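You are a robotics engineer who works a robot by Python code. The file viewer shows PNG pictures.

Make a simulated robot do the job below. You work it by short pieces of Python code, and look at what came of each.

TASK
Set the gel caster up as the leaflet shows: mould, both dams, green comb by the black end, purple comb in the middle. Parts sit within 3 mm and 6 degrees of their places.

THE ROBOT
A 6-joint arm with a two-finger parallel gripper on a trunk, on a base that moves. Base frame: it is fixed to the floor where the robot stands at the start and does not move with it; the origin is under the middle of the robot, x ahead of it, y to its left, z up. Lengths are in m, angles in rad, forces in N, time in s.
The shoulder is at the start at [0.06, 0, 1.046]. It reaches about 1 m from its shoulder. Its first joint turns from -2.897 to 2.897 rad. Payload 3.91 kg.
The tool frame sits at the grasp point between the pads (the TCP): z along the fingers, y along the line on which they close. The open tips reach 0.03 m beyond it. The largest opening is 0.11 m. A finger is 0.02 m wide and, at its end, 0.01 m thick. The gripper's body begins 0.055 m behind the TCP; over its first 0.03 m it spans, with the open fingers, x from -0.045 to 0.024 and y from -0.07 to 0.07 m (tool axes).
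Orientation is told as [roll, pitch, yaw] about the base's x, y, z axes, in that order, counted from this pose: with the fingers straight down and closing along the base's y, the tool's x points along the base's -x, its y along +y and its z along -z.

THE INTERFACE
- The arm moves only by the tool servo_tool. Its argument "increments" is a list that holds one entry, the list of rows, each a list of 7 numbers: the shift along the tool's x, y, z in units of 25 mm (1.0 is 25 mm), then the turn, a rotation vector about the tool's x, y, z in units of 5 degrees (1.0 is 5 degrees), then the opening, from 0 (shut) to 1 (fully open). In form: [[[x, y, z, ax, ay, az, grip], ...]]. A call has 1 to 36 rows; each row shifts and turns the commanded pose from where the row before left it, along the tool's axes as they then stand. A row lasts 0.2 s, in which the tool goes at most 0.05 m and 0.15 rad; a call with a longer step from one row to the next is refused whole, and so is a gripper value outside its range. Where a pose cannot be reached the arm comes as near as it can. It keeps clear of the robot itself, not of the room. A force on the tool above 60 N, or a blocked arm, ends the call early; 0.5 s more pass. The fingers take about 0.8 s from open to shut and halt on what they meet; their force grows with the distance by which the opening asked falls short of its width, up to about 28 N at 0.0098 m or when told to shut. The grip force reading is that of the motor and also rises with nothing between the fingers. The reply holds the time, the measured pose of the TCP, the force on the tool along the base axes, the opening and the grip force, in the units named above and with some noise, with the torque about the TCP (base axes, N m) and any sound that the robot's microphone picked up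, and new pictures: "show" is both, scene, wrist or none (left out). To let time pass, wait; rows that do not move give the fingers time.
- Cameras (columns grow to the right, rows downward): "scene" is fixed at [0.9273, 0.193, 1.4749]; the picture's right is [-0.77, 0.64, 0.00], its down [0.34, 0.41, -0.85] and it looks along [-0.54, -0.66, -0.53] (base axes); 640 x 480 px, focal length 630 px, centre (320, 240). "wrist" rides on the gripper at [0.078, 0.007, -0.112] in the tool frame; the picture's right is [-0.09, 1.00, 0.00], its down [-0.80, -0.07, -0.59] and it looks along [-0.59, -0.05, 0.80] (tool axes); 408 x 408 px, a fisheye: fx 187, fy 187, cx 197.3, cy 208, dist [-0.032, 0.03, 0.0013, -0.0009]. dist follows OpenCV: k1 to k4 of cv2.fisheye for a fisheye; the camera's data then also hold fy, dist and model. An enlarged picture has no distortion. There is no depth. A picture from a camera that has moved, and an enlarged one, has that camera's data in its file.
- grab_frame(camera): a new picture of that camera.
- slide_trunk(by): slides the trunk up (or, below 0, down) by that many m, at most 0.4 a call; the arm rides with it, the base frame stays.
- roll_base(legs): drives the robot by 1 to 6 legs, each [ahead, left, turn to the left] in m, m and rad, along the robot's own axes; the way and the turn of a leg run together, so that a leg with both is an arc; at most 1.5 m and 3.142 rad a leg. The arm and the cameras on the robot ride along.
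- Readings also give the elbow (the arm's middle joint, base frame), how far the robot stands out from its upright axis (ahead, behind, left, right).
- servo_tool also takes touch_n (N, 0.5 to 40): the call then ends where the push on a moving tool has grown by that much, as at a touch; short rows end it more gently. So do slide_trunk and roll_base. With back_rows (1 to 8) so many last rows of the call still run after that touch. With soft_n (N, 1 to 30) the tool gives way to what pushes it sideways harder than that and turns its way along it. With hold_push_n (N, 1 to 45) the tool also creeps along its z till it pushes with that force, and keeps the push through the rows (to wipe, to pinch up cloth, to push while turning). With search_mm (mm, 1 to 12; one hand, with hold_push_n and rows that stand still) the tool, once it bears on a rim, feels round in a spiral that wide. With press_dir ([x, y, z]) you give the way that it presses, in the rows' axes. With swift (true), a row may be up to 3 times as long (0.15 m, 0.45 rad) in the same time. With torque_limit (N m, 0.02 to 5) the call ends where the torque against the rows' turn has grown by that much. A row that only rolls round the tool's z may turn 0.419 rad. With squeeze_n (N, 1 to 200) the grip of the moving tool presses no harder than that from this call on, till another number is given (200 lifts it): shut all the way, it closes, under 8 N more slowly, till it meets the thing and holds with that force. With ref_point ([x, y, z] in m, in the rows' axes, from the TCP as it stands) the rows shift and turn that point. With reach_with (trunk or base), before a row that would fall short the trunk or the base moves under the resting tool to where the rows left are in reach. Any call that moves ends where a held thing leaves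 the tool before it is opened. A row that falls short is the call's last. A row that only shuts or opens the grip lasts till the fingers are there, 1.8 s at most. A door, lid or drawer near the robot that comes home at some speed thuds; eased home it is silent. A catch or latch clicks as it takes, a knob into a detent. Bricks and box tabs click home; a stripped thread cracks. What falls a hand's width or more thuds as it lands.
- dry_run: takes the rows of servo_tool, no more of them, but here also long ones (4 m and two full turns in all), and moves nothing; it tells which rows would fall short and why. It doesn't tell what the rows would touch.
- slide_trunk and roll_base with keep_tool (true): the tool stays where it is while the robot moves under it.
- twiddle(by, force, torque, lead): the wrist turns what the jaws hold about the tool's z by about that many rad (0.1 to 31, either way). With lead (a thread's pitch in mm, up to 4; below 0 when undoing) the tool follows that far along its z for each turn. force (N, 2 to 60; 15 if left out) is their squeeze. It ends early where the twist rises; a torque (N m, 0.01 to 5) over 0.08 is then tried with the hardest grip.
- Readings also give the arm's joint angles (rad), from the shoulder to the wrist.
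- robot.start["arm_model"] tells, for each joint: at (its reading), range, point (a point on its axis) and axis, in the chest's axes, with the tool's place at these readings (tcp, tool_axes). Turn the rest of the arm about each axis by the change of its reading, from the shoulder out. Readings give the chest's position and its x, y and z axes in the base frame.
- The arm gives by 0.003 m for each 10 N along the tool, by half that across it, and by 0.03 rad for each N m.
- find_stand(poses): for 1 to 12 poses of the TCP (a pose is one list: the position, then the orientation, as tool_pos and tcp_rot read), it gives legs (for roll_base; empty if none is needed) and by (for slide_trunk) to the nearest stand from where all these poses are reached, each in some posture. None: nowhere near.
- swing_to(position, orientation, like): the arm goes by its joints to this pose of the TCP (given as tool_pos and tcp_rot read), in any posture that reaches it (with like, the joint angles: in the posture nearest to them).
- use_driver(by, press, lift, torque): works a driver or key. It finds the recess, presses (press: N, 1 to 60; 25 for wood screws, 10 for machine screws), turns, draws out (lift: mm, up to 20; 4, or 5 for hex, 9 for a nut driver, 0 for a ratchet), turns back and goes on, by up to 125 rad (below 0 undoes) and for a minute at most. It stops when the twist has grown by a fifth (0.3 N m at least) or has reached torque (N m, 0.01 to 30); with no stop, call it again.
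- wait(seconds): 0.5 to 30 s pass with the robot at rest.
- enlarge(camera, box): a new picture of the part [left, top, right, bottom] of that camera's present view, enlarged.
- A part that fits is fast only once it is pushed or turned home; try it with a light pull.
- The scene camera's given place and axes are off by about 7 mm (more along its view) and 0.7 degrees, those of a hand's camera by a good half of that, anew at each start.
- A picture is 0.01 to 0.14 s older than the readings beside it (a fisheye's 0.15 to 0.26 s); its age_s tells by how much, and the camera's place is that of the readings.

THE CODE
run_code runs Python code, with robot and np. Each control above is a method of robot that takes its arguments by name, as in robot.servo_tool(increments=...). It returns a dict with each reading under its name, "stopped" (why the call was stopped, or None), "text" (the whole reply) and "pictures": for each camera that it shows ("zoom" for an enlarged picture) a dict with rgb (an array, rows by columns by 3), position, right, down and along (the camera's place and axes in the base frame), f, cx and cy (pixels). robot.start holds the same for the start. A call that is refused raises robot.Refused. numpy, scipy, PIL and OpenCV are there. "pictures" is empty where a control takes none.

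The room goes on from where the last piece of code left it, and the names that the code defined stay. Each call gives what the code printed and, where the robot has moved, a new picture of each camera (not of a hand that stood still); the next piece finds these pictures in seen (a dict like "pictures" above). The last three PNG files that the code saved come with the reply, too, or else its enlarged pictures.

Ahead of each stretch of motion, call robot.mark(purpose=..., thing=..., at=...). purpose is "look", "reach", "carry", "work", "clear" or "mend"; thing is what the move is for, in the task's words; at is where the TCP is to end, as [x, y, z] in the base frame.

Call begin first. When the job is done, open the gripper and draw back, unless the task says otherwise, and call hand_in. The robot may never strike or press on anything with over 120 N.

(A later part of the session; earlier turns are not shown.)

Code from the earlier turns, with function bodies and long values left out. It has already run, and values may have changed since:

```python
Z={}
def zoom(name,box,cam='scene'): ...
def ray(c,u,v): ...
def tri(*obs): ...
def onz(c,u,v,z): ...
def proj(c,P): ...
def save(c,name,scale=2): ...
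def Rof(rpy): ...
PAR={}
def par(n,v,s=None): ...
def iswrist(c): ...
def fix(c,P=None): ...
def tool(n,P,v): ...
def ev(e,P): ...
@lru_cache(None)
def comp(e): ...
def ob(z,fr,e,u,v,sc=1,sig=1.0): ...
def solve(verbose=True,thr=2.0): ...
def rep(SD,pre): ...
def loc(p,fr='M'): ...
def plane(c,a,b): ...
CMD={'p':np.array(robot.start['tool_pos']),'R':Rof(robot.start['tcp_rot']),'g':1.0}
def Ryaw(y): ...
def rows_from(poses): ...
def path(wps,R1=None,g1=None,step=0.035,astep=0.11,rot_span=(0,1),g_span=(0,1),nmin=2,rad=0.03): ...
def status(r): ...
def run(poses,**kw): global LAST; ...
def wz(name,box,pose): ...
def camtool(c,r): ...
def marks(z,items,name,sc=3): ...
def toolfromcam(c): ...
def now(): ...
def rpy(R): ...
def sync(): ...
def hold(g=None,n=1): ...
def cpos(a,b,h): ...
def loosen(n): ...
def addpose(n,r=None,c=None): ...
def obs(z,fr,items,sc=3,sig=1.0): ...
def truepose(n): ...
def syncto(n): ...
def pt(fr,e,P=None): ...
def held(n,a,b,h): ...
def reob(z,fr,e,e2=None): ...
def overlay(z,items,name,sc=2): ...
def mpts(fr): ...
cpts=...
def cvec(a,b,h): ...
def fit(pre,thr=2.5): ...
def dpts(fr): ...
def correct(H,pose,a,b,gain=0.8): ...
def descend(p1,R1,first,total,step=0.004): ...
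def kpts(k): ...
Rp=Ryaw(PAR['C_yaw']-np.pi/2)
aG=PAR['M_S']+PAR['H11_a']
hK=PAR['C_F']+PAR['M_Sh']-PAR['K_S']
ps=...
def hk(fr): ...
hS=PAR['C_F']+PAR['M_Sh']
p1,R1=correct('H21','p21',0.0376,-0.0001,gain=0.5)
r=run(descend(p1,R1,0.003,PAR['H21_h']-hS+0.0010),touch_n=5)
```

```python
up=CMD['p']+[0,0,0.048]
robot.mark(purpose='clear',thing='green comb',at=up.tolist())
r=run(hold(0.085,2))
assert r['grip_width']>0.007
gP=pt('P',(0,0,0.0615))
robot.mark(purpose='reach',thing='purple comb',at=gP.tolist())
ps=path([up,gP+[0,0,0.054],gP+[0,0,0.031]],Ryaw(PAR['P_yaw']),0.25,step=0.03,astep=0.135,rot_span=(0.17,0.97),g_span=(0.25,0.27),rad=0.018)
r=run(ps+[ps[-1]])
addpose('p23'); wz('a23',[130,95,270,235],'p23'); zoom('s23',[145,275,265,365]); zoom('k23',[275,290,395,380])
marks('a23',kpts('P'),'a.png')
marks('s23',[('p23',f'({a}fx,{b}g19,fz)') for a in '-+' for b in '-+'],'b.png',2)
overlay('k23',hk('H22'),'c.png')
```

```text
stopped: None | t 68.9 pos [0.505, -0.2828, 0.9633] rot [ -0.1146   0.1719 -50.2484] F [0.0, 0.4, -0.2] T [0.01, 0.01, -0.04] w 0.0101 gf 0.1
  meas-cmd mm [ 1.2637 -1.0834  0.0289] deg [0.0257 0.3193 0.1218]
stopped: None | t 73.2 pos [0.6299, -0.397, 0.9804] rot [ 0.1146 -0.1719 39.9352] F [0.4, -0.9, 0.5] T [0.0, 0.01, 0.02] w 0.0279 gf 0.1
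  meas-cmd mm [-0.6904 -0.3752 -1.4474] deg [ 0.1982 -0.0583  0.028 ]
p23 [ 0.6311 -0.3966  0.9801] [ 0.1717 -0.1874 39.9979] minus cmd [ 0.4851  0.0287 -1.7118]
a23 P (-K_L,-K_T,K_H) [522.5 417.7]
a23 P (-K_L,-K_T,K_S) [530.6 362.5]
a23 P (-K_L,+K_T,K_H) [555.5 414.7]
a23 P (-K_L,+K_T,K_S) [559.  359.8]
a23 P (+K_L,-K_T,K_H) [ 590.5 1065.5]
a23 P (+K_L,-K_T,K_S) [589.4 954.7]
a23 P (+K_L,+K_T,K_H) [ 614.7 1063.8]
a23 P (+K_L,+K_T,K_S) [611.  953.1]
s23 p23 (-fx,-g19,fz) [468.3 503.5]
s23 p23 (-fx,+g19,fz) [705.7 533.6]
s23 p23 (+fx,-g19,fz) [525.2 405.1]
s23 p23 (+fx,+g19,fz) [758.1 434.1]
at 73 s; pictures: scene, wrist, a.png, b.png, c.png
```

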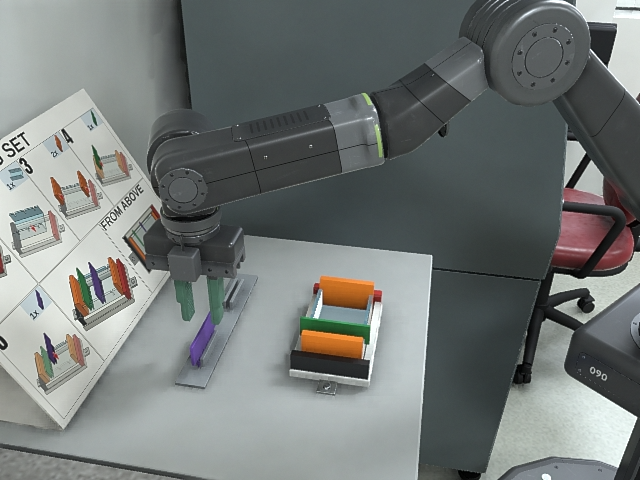

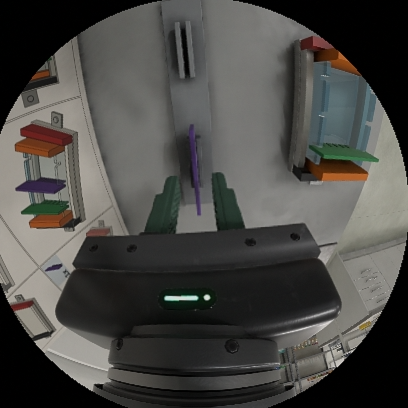

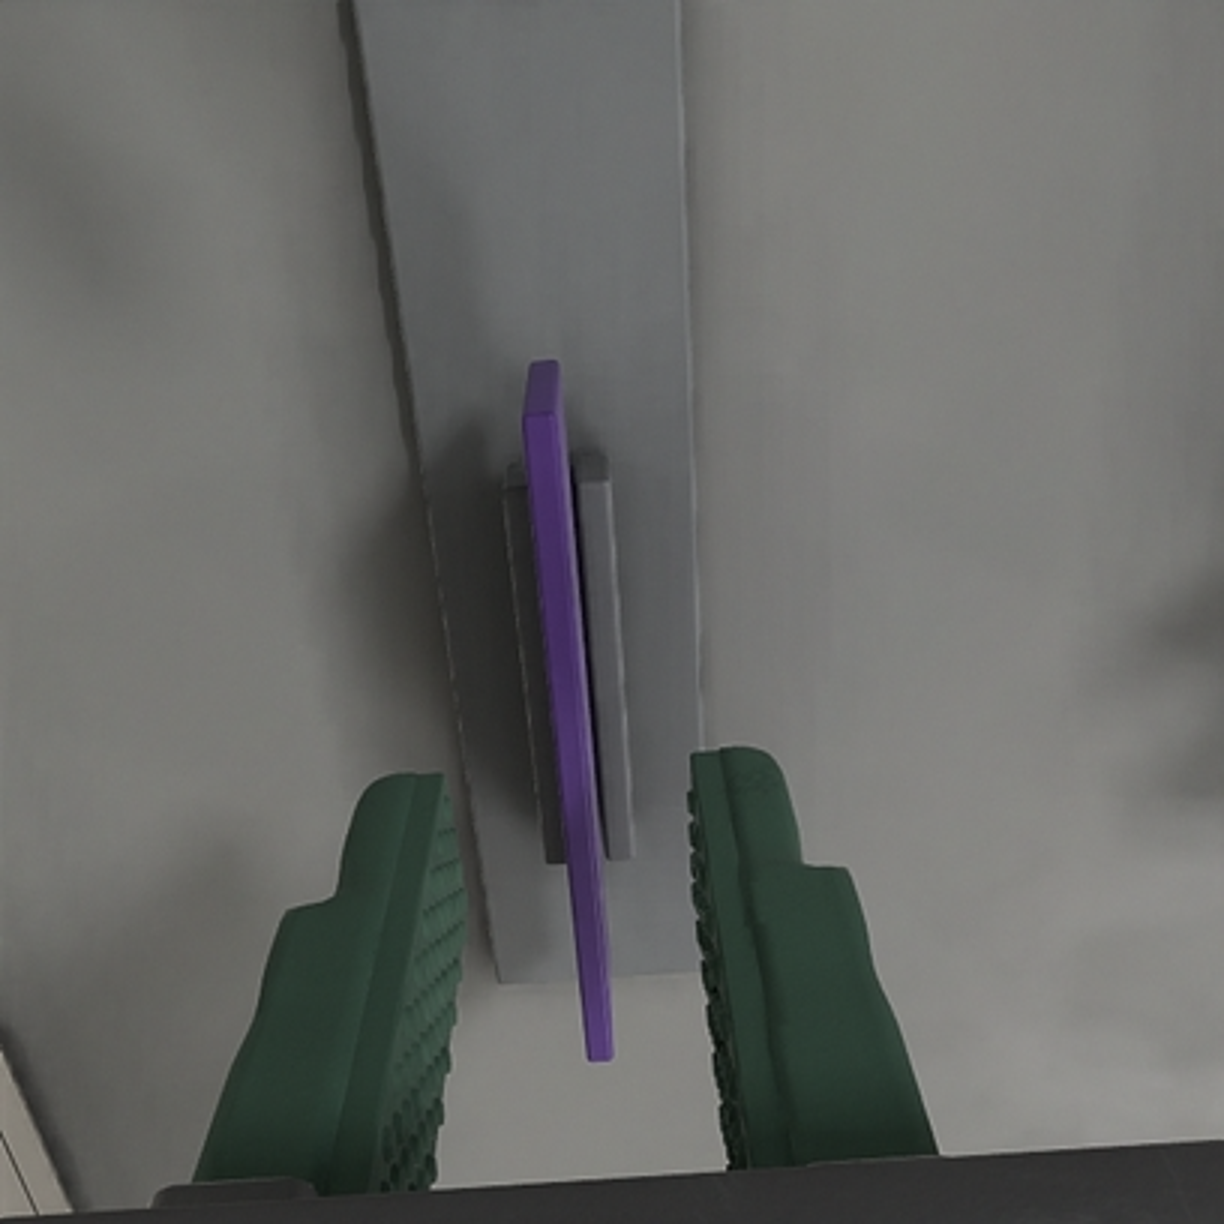

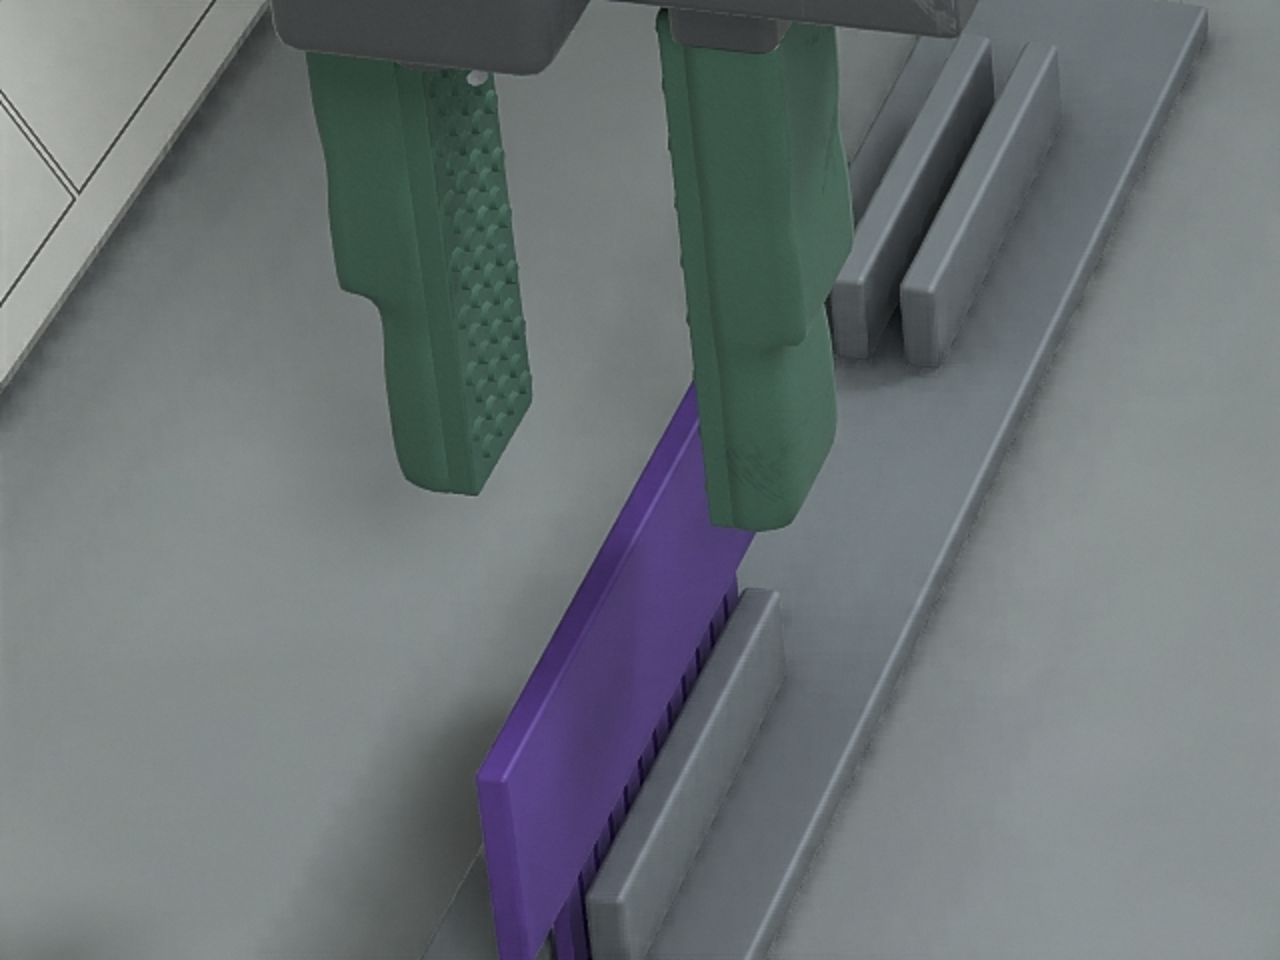

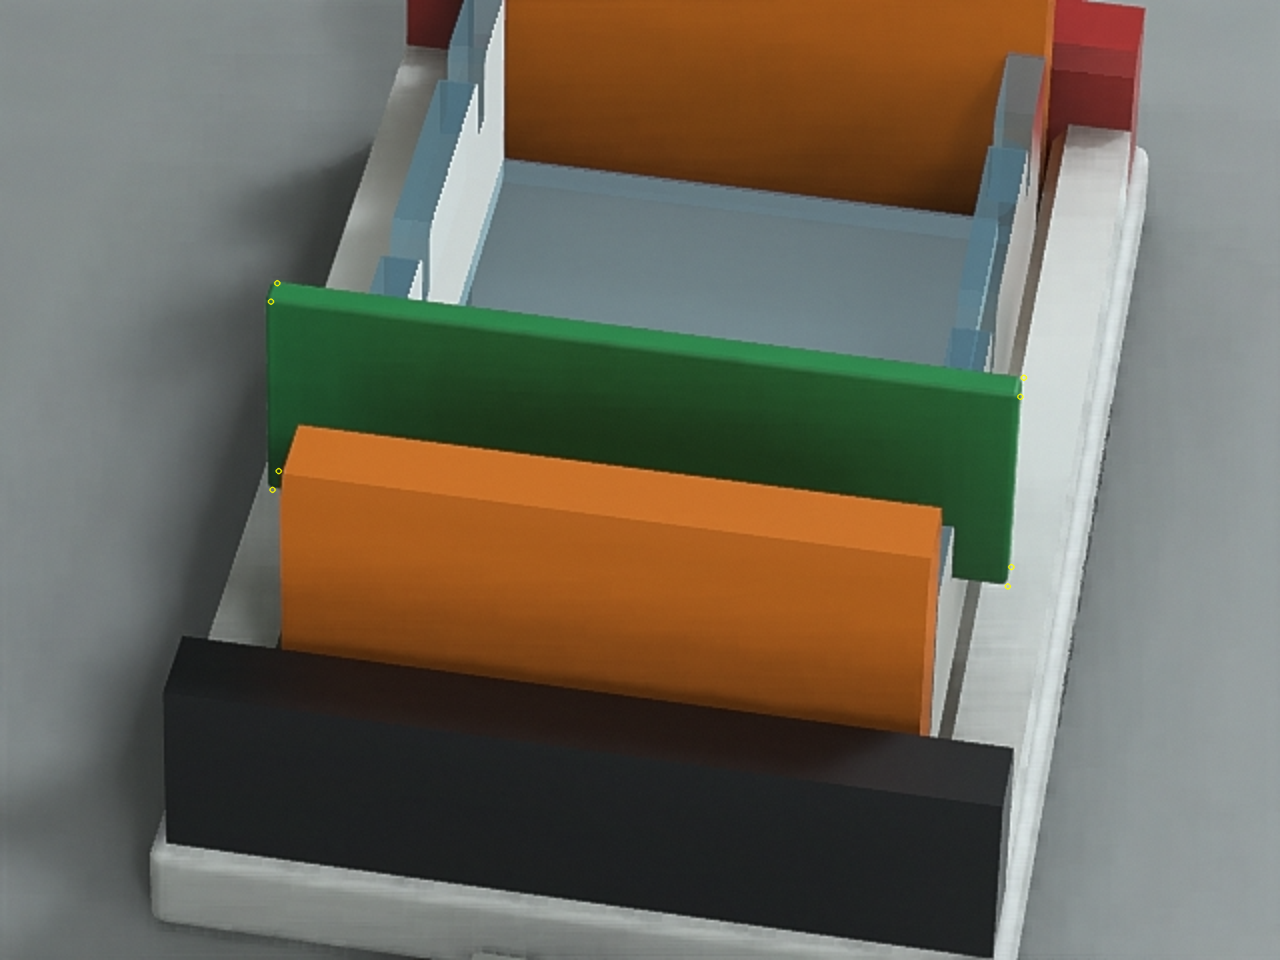

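```python
obs('a23','P',[('(-K_L,-K_T,K_H)',522,416),('(-K_L,K_T,K_H)',556,413),('(-K_L,-K_T,K_S)',530,362),('(-K_L,K_T,K_S)',558,359),('(K_L,-K_T,K_H)',589,1062),('(K_L,K_T,K_H)',613,1060)],3,0.7)
obs('s23','p23',[('(-fx,-g19,fz)',478,495),('(-fx,g19,fz)',711,525),('(fx,-g19,fz)',532,401)],2)
fit(['p23','zt','P_'],3)
syncto('p23')
gP=pt('P',(0,0,0.0615)); print((gP-CMD['p'])*1000)
assert np.linalg.norm((gP-CMD['p'])[:2])<0.004
robot.mark(purpose='reach',thing='purple comb',at=gP.tolist())
r=run(path([gP+[0,0,0.016],gP],Ryaw(PAR['P_yaw']),0.17,step=0.012,rad=0.008))
assert not r['stopped']
r=run(hold(0.0,3))
wz('a24',[130,95,270,235],'p23'); save(Z['a24'],'a.png',2)
```

```text
rms 0.6209633504915959
p23_tx=-0.4(0.4) p23_rx=-0.02(0.16) p23_ty=0.1(0.4) p23_ry=-0.09(0.16) p23_tz=0.9(0.4) p23_rz=0.11(0.14)
zt=889.2(0.6)
P_x=630.6(0.4) P_y=-396.7(0.4) P_yaw=39.85(0.12)
true [ 0.6306 -0.3965  0.981 ] [ 0.1012 -0.2405 40.1113]
[ -0.0139  -0.233  -30.3091]
stopped: None | t 74.3 pos [0.631, -0.3964, 0.9518] rot [-0.2292  0.2865 40.0497] F [0.8, 0.3, 0.8] T [-0.01, -0.01, 0.01] w 0.0188 gf 0.0
  meas-cmd mm [0.3741 0.2956 1.0861] deg [-0.3596  0.0724  0.1988]
stopped: None | t 75.2 pos [0.6308, -0.3967, 0.9519] rot [-0.1719  0.4584 39.706 ] F [-1.0, -0.9, 1.3] T [0.01, -0.01, -0.03] w 0.003 gf 28.1
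  meas-cmd mm [ 0.1741 -0.0044  1.1861] deg [-0.4254  0.2423 -0.1448]
at 75 s; pictures: scene, wrist, a.png
```

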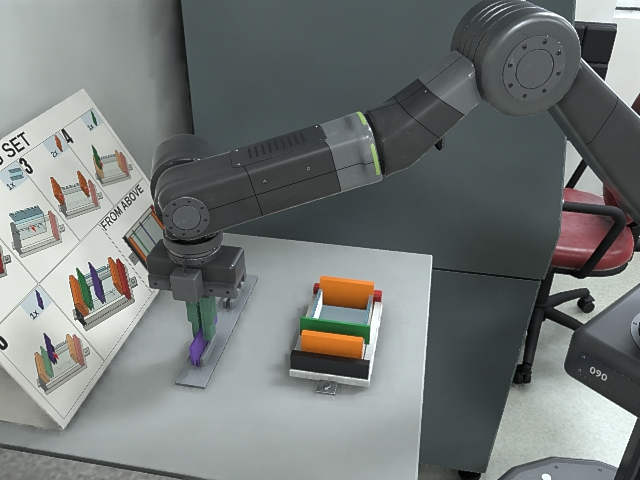

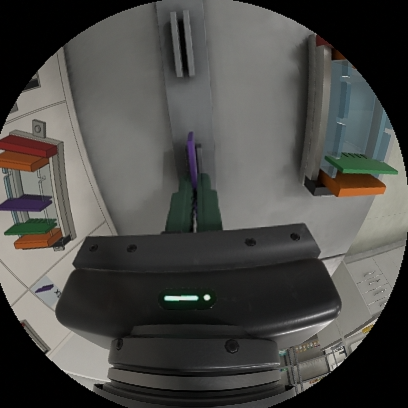

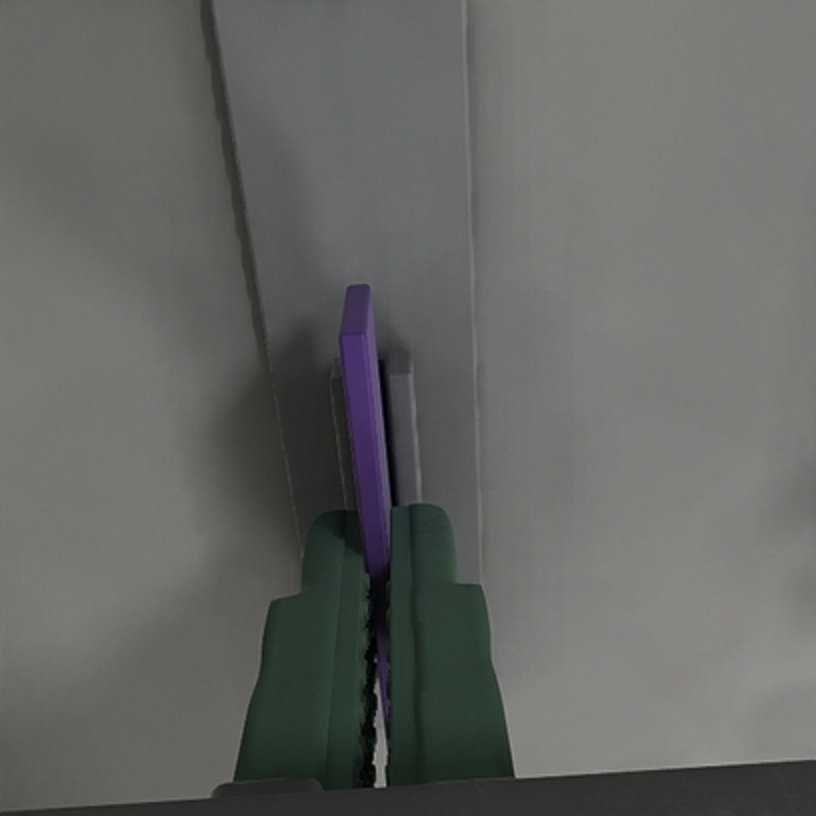

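```python
aP=PAR['H11_a']
robot.mark(purpose='carry',thing='purple comb',at=cpos(aP,0,0.0615+hK).tolist())
ps=path([CMD['p']+[0,0,0.074],cpos(aP+0.0004,0.0004,0.0615+0.076),cpos(aP+0.0004,0.0004,0.0615+0.030)],Rp,0.0,step=0.024,astep=0.13,rot_span=(0.16,0.8),rad=0.026)
r=run(ps+[ps[-1]])
addpose('p25'); wz('a25',[125,90,265,230],'p25'); zoom('s25',[280,275,400,365]); wz('c25',[90,90,290,240],'p25')
held('H25',aP,0,0.03+PAR['K_S'])
marks('a25',hk('H25')+hk('H22'),'a.png');marks('s25',hk('H25'),'b.png',2);marks('c25',cpts[::4]+dpts('H15')[1::2],'c.png')
```

```text
stopped: None | t 80.3 pos [0.4751, -0.305, 0.982] rot [ -0.1719   0.2292 -50.0192] F [0.2, 1.0, 0.8] T [0.0, 0.0, -0.01] w 0.003 gf 28.2
  meas-cmd mm [0.889  0.8764 1.2861] deg [0.0656 0.2789 0.1782]
p25 [ 0.4744 -0.305   0.9825] [ -0.2066   0.0266 -50.1907] minus cmd [0.1457 0.9    1.7765]
a25 H25 (-K_T,-K_L,0) [ 634.6 1107.7]
a25 H25 (-K_T,+K_L,0) [565.5 478.6]
a25 H25 (-K_T,+K_L,K_H-K_S) [550.9 553.6]
a25 H25 (+K_T,-K_L,0) [ 658.1 1106.1]
a25 H25 (+K_T,+K_L,0) [597.4 475.8]
a25 H25 (+K_T,+K_L,K_H-K_S) [589.  550.3]
a25 H22 (-K_T,-K_L,0) [ 868.4 1027. ]
a25 H22 (-K_T,-K_L,K_H-K_S) [ 896.8 1144.9]
a25 H22 (-K_T,+K_L,0) [882.6 416.9]
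a25 H22 (-K_T,+K_L,K_H-K_S) [924.8 474.6]
a25 H22 (+K_T,-K_L,0) [ 890.8 1025.5]
a25 H22 (+K_T,-K_L,K_H-K_S) [ 922.1 1143.4]
a25 H22 (+K_T,+K_L,0) [912.6 414.1]
a25 H22 (+K_T,+K_L,K_H-K_S) [960.1 471.5]
s25 H25 (-K_T,-K_L,0) [287.6 337.3]
s25 H25 (-K_T,-K_L,K_H-K_S) [287.4 149.3]
s25 H25 (-K_T,+K_L,0) [1001.3  425.8]
s25 H25 (-K_T,+K_L,K_H-K_S) [1014.4  236.3]
s25 H25 (+K_T,-K_L,0) [281.8 354.5]
s25 H25 (+K_T,-K_L,K_H-K_S) [281.4 166.1]
s25 H25 (+K_T,+K_L,0) [998.  443.6]
s25 H25 (+K_T,+K_L,K_H-K_S) [1011.   253.7]
c25 C (-C_Lo,-C_W,C_H) [368.9 929.6]
c25 C (-C_Lo,+C_W,C_H) [215.2 516.7]
c25 C (+C_Lo,-C_W,C_H) [1000.9  888. ]
c25 C (+C_Lo,+C_W,C_H) [1080.4  436. ]
c25 H15 (-D_T,-D_L,D_H) [382.1 951.3]
c25 H15 (-D_T,+D_L,D_H) [259.9 611.3]
c25 H15 (+D_T,-D_L,D_H) [422.2 948.9]
c25 H15 (+D_T,+D_L,D_H) [311.9 607.1]
at 80 s; pictures: scene, wrist, a.png, b.png, c.png
```

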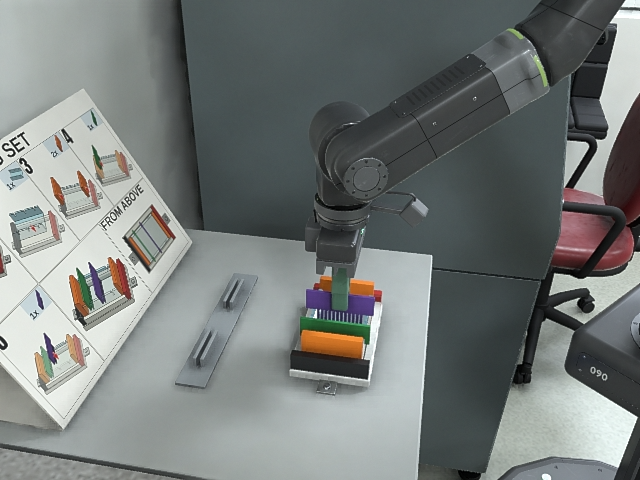

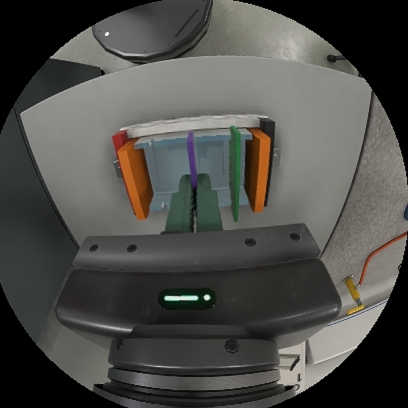

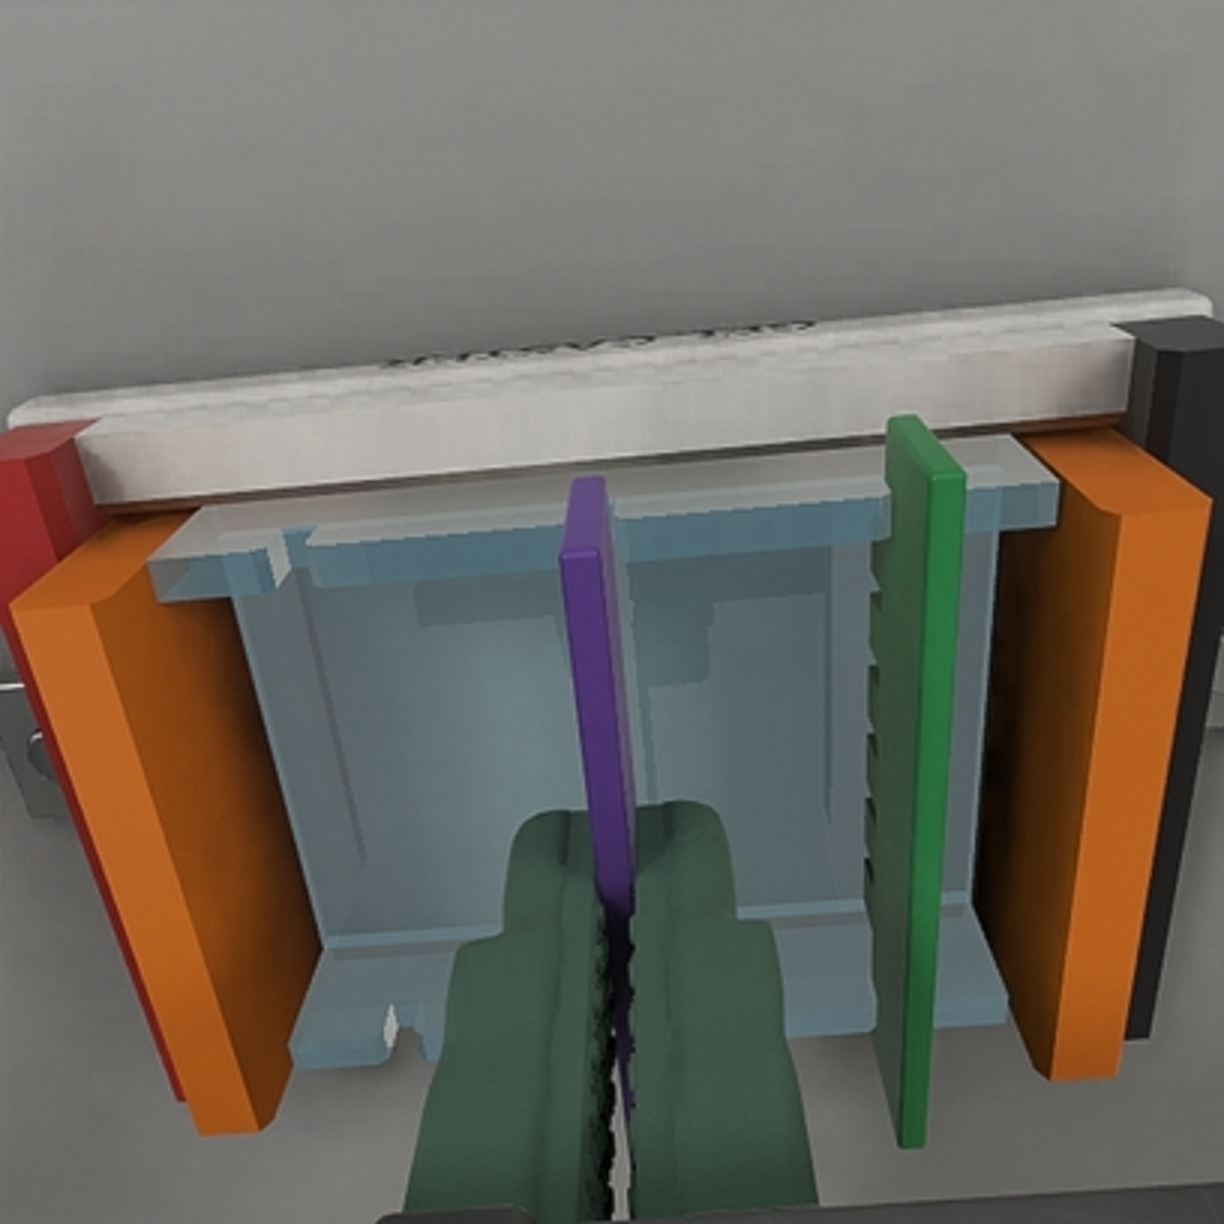

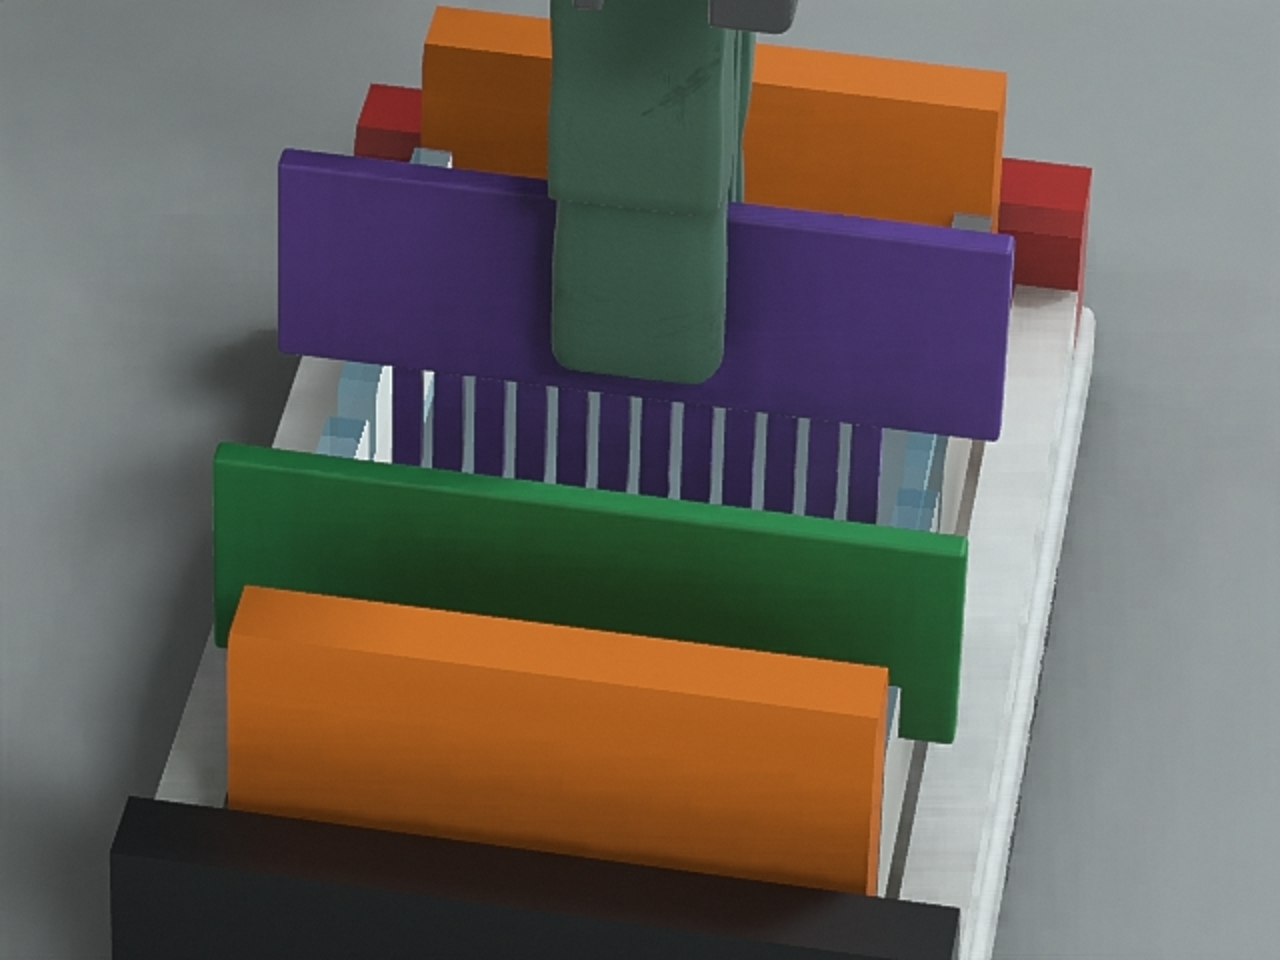

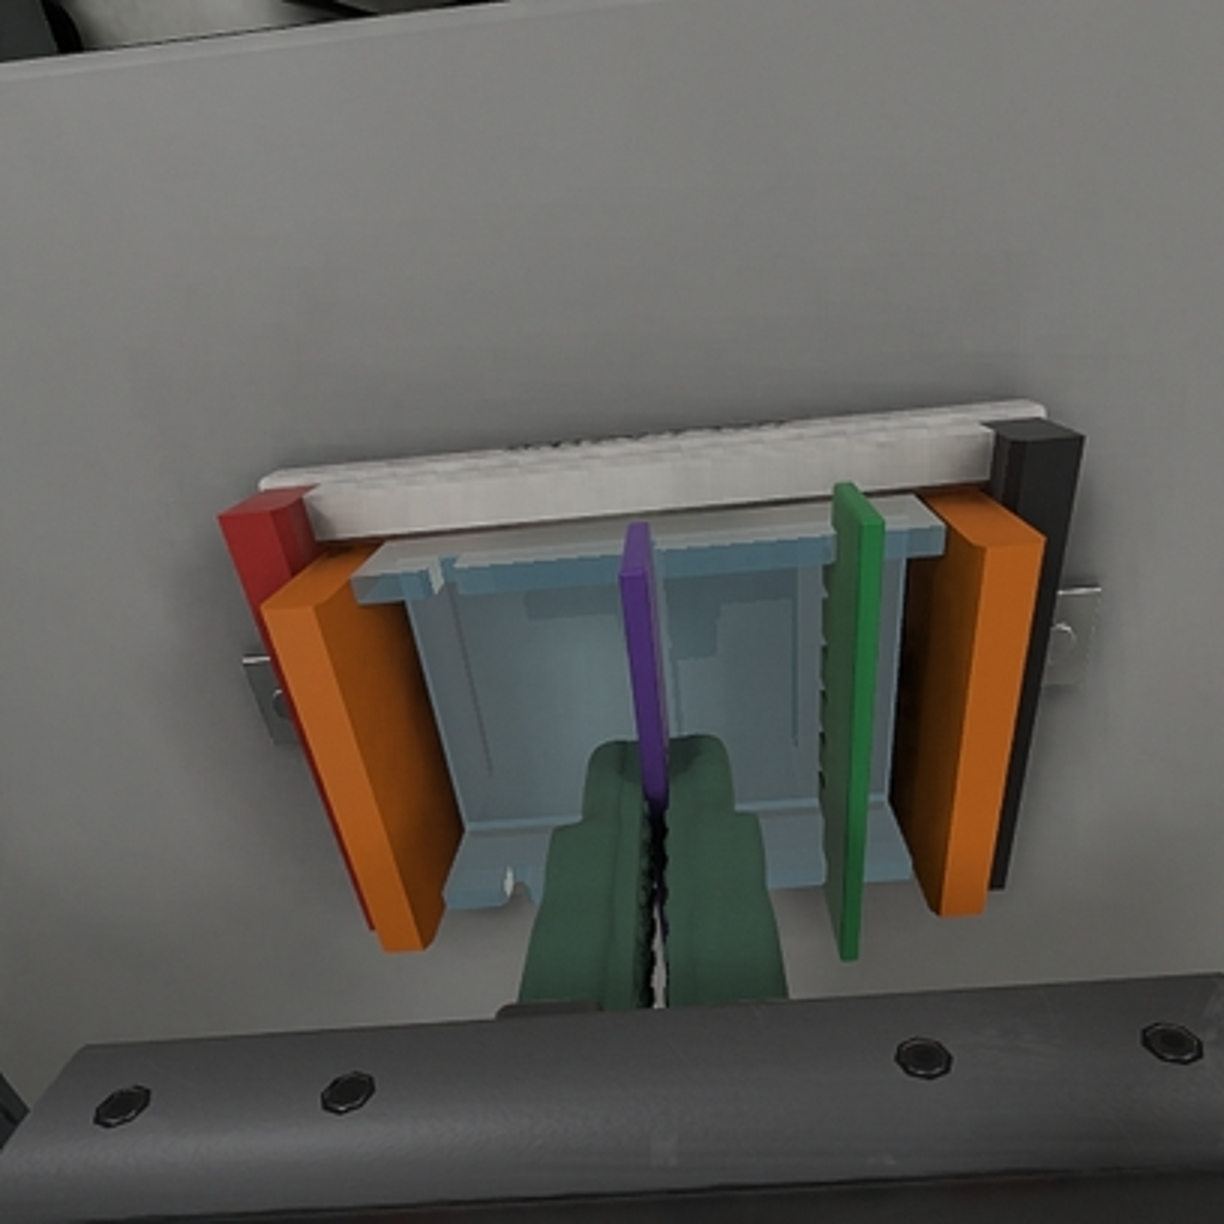

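```python
obs('a25','H25',[('(-K_T,K_L,K_H-K_S)',558,554),('(K_T,K_L,K_H-K_S)',599,550),('(-K_T,K_L,0)',572,479),('(K_T,K_L,0)',604,476)],3,0.7)
obs('a25','H22',[('(-K_T,K_L,K_H-K_S)',930,476),('(K_T,K_L,K_H-K_S)',966,473),('(-K_T,K_L,0)',887,417),('(K_T,K_L,0)',917,414),('(-K_T,-K_L,K_H-K_S)',898,1149),('(K_T,-K_L,K_H-K_S)',924,1148)],3,0.7)
obs('a25','C',[('(-C_Li,C_W,C_F)',102,419),('(C_Li,C_W,C_F)',1110,325),('(C_Lo,-C_W,C_H)',1148,1038),('(-C_Lo,-C_W,C_H)',176,1101)],3,0.7)
obs('a25','H11',[('(M_L,M_W,M_H)',1060,481),('(-M_L,M_W,M_H)',147,561),('(-M_L,-M_W,M_H)',296,1070)],3,0.7)
obs('a25','H15',[('(-D_T,D_L,D_H)',10,610),('(D_T,D_L,D_H)',91,603),('(-D_T,-D_L,D_H)',199,1136),('(D_T,-D_L,D_H)',262,1133)],3,0.7)
obs('a25','H18',[('(-D_T,D_L,D_H)',1119,514),('(D_T,D_L,D_H)',1211,505),('(-D_T,-D_L,D_H)',1050,1081),('(D_T,-D_L,D_H)',1116,1077)],3,0.7)
obs('c25','C',[('(-C_Lo,C_W,C_H)',218,517),('(-C_Lt,C_W,C_H)',270,513),('(C_Lo,C_W,C_H)',1085,436)],3,0.7)
obs('s25','H25',[('(-K_T,-K_L,K_H-K_S)',284,148),('(K_T,-K_L,K_H-K_S)',278,165),('(-K_T,K_L,K_H-K_S)',1015,235),('(K_T,K_L,K_H-K_S)',1012,252),('(K_T,-K_L,0)',279,353),('(K_T,K_L,0)',998,442)],2)
obs('s25','H22',[('(-K_T,-K_L,K_H-K_S)',220,442),('(K_T,-K_L,K_H-K_S)',214,460),('(-K_T,K_L,K_H-K_S)',968,537),('(K_T,K_L,K_H-K_S)',965,556),('(K_T,-K_L,0)',216,647),('(K_T,K_L,0)',953,744)],2)
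obs('s25','H18',[('(-D_T,-D_L,D_H)',245,585),('(D_T,-D_L,D_H)',229,634),('(-D_T,D_L,D_H)',888,668),('(D_T,D_L,D_H)',878,718)],2)
obs('s25','H15',[('(-D_T,-D_L,D_H)',436,7),('(D_T,-D_L,D_H)',424,44),('(-D_T,D_L,D_H)',1006,73),('(D_T,D_L,D_H)',998,112)],2)
SD=fit(['p25','H11','H15','H18','H22','H25'],3)
assert abs(PAR['H25_a']-aP)<0.002 and abs(PAR['H25_b'])<0.002 and abs(PAR['H25_rz'])<0.02 and 0.048<PAR['H25_h']<0.054
p1,R1=correct('H25','p25',PAR['H11_a'],0.0,gain=0.5)
r=run(descend(p1,R1,0.003,PAR['H25_h']-hS+0.0008),touch_n=5); print(r['text'])
addpose('p26'); wz('a26',[125,90,265,230],'p26'); zoom('s26',[280,275,400,365])
held('H26',PAR['H11_a'],0,hS)
save(Z['a26'],'a.png',2); overlay('s26',hk('H26'),'b.png')
```

```text
rms 0.6074655859044902
p25_tx=-0.1(0.3) p25_rx=0.08(0.12) p25_ty=-0.6(0.3) p25_ry=0.09(0.13) p25_tz=-0.5(0.4) p25_rz=0.01(0.08)
H11_a=-0.4(0.1) H11_b=-0.2(0.1) H11_h=11.8(0.2) H11_ra=-0.00(0.01) H11_rb=0.00(0.01) H11_rz=-0.02(0.07)
H15_a=-61.2(0.8) H15_b=0.1(0.1) H15_h=12.0(0.2) H15_ra=-0.01(0.06) H15_rb=-0.29(0.91) H15_rz=-0.21(0.15)
H18_a=61.9(0.8) H18_b=0.2(0.2) H18_h=12.1(0.2) H18_ra=-0.01(0.22) H18_rb=-0.37(0.95) H18_rz=0.05(0.18)
H22_a=37.3(0.2) H22_b=-0.3(0.1) H22_h=34.0(0.2) H22_ra=0.11(0.16) H22_rb=0.14(0.37) H22_rz=-0.18(0.15)
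H25_a=0.1(0.4) H25_b=-0.2(0.1) H25_h=51.5(0.4) H25_ra=-0.11(0.26) H25_rb=0.16(0.38) H25_rz=0.28(0.37)
corr mm [-0.4874 -0.2388  0.0008]
stopped: None | t 82.5 pos [0.4738, -0.3061, 0.9651] rot [ -0.2292   0.0573 -50.5922] F [-0.5, -0.1, 2.3] T [0.07, 0.1, 0.04] w 0.003 gf 28.0
  meas-cmd mm [0.0764 0.0152 2.7899] deg [-0.1948  0.2369 -0.2556]
t: 82.5
tool_pos: [0.4738, -0.3061, 0.9651]
tcp_rot: [-0.004, 0.001, -0.883]
wrist_force: [-0.5, -0.1, 2.3]
mean force: [0.22, -0.04, 2.49]
wrist_torque: [0.07, 0.1, 0.04]
grip_width: 0.003
grasp_force: 28.0
joint angles: [0.508, 0.691, 0.0, 1.459, -0.003, 0.991, 0.377]
elbow: [0.2693, -0.1189, 1.4075]
joints allow a turn about the tool's z of: [2.618, -3.316]
trunk travel left (down, up): [-0.461, 0.079]
robot x, y, heading: [0.0016, 0.001, -0.003]
stands out: [0.563, 0.28, 0.28, 0.36]
chest position: [0.0013, -0.0011, 1.0455]
chest axes: [[1.0, 0.0, -0.0009], [0.0, 1.0, 0.0009], [0.0009, -0.0009, 1.0]]
p26 [ 0.4731 -0.306   0.9645] [ -0.1026  -0.0498 -50.6819] minus cmd [-0.5744  0.075   2.171 ]
at 83 s; pictures: scene, wrist, a.png, b.png
```

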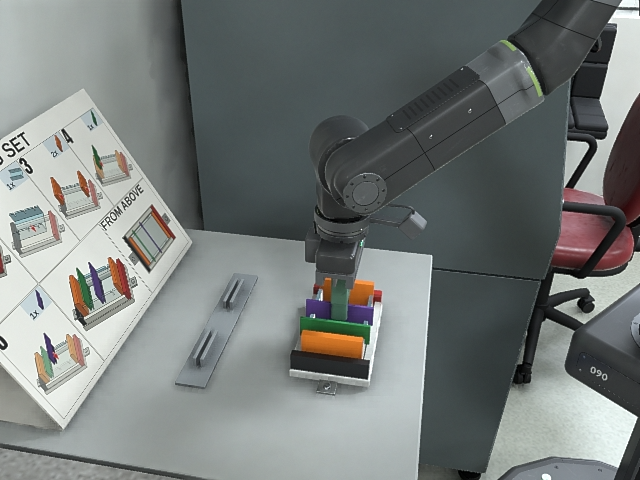

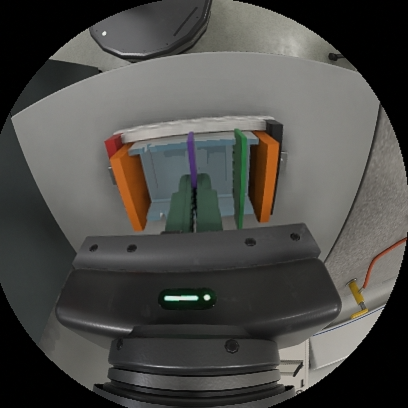

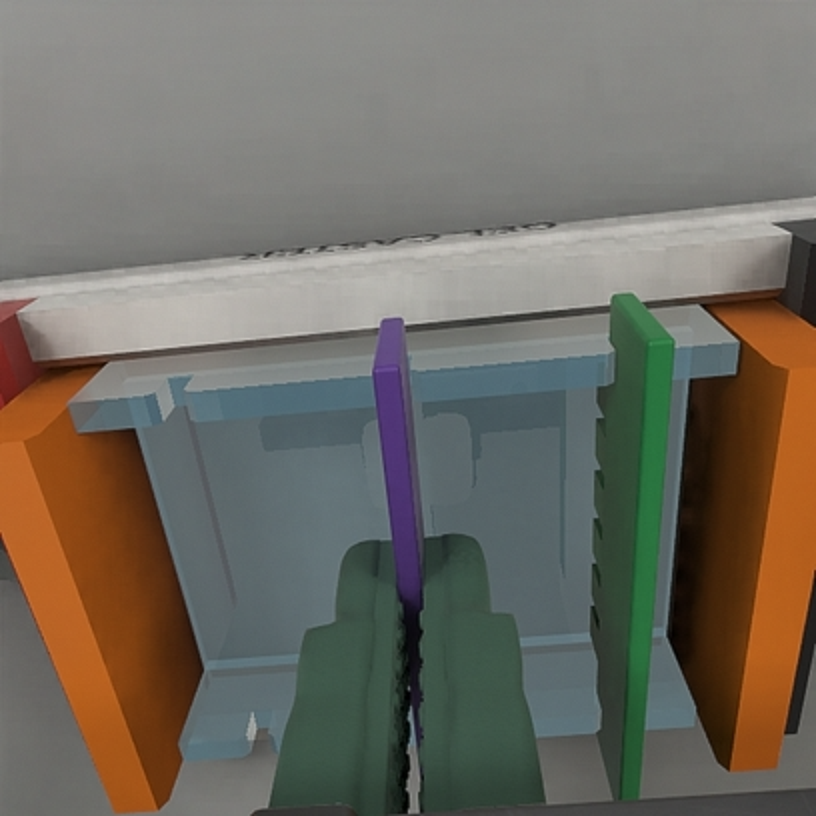

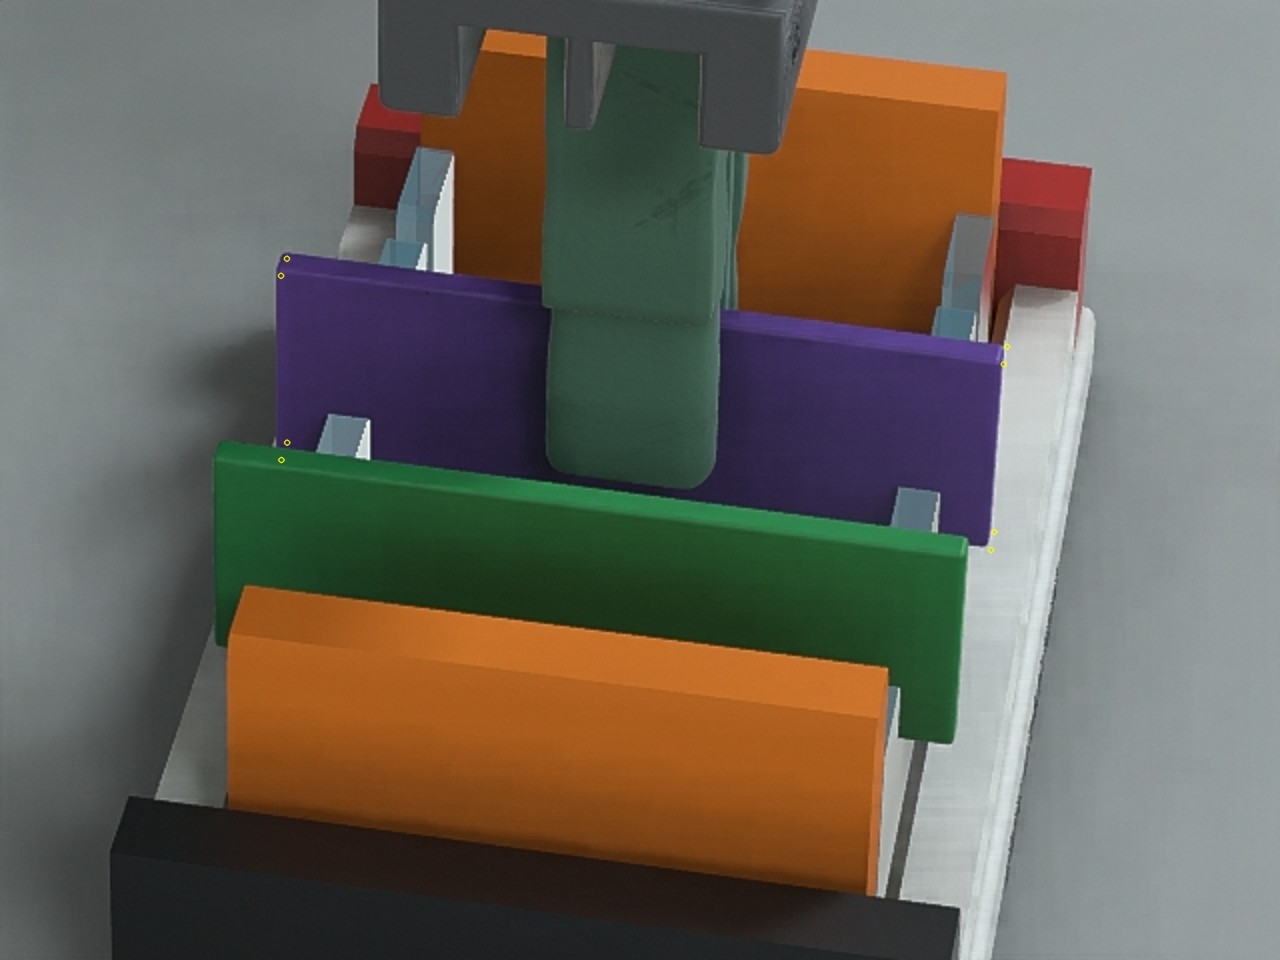

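```python
up=CMD['p']+[0,0,0.06]; end=CMD['p']+cvec(0,0.03,0.14)
robot.mark(purpose='clear',thing='purple comb',at=end.tolist())
r=run(hold(0.18))
assert r['grip_width']>0.015
ps=path([up,end],None,1.0,step=0.025,g_span=(0.35,0.4),rad=0.02)
r=run(ps+[ps[-1]])
addpose('p27'); wz('a27',[130,115,262,215],'p27'); zoom('s27',[280,272,400,362]); zoom('all',[150,200,430,410])
marks('a27',hk('H26')+cpts[::4],'a.png'); overlay('s27',hk('H26')[1::2]+hk('H22')[1::2]+dpts('H15')[1::2]+dpts('H18')[1::2],'b.png'); save(Z['all'],'c.png',1)
```

```text
stopped: None | t 83.3 pos [0.4747, -0.3065, 0.9637] rot [ -0.1719   0.2292 -50.6495] F [-0.4, -0.3, 0.0] T [0.0, -0.03, -0.01] w 0.0198 gf 0.2
  meas-cmd mm [ 0.9764 -0.3848  1.3899] deg [-0.0256  0.3021 -0.3126]
stopped: None | t 85.4 pos [0.4552, -0.2821, 1.1029] rot [  0.       0.1146 -50.5922] F [0.2, -0.9, 0.1] T [0.03, 0.01, -0.02] w 0.1098 gf 0.1
  meas-cmd mm [0.6819 0.9685 0.5899] deg [-0.0047  0.0966 -0.2558]
p27 [ 0.4539 -0.2827  1.1027] [ -0.1097  -0.0132 -50.6967] minus cmd [-0.6416  0.3635  0.4219]
a27 H26 (-K_T,-K_L,0) [648.  798.3]
a27 H26 (-K_T,-K_L,K_H-K_S) [649.4 866.5]
a27 H26 (-K_T,+K_L,0) [605.8 359. ]
a27 H26 (-K_T,+K_L,K_H-K_S) [603.6 400.4]
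a27 H26 (+K_T,-K_L,0) [664.4 796.9]
a27 H26 (+K_T,-K_L,K_H-K_S) [667.1 865.1]
a27 H26 (+K_T,+K_L,0) [625.4 357. ]
a27 H26 (+K_T,+K_L,K_H-K_S) [625.  398.3]
a27 C (-C_Lo,-C_W,C_H) [304.  847.7]
a27 C (-C_Lo,+C_W,C_H) [185.2 378.7]
a27 C (+C_Lo,-C_W,C_H) [1025.1  788.3]
a27 C (+C_Lo,+C_W,C_H) [1060.1  290.2]
at 85 s; pictures: scene, wrist, a.png, b.png, c.png
```

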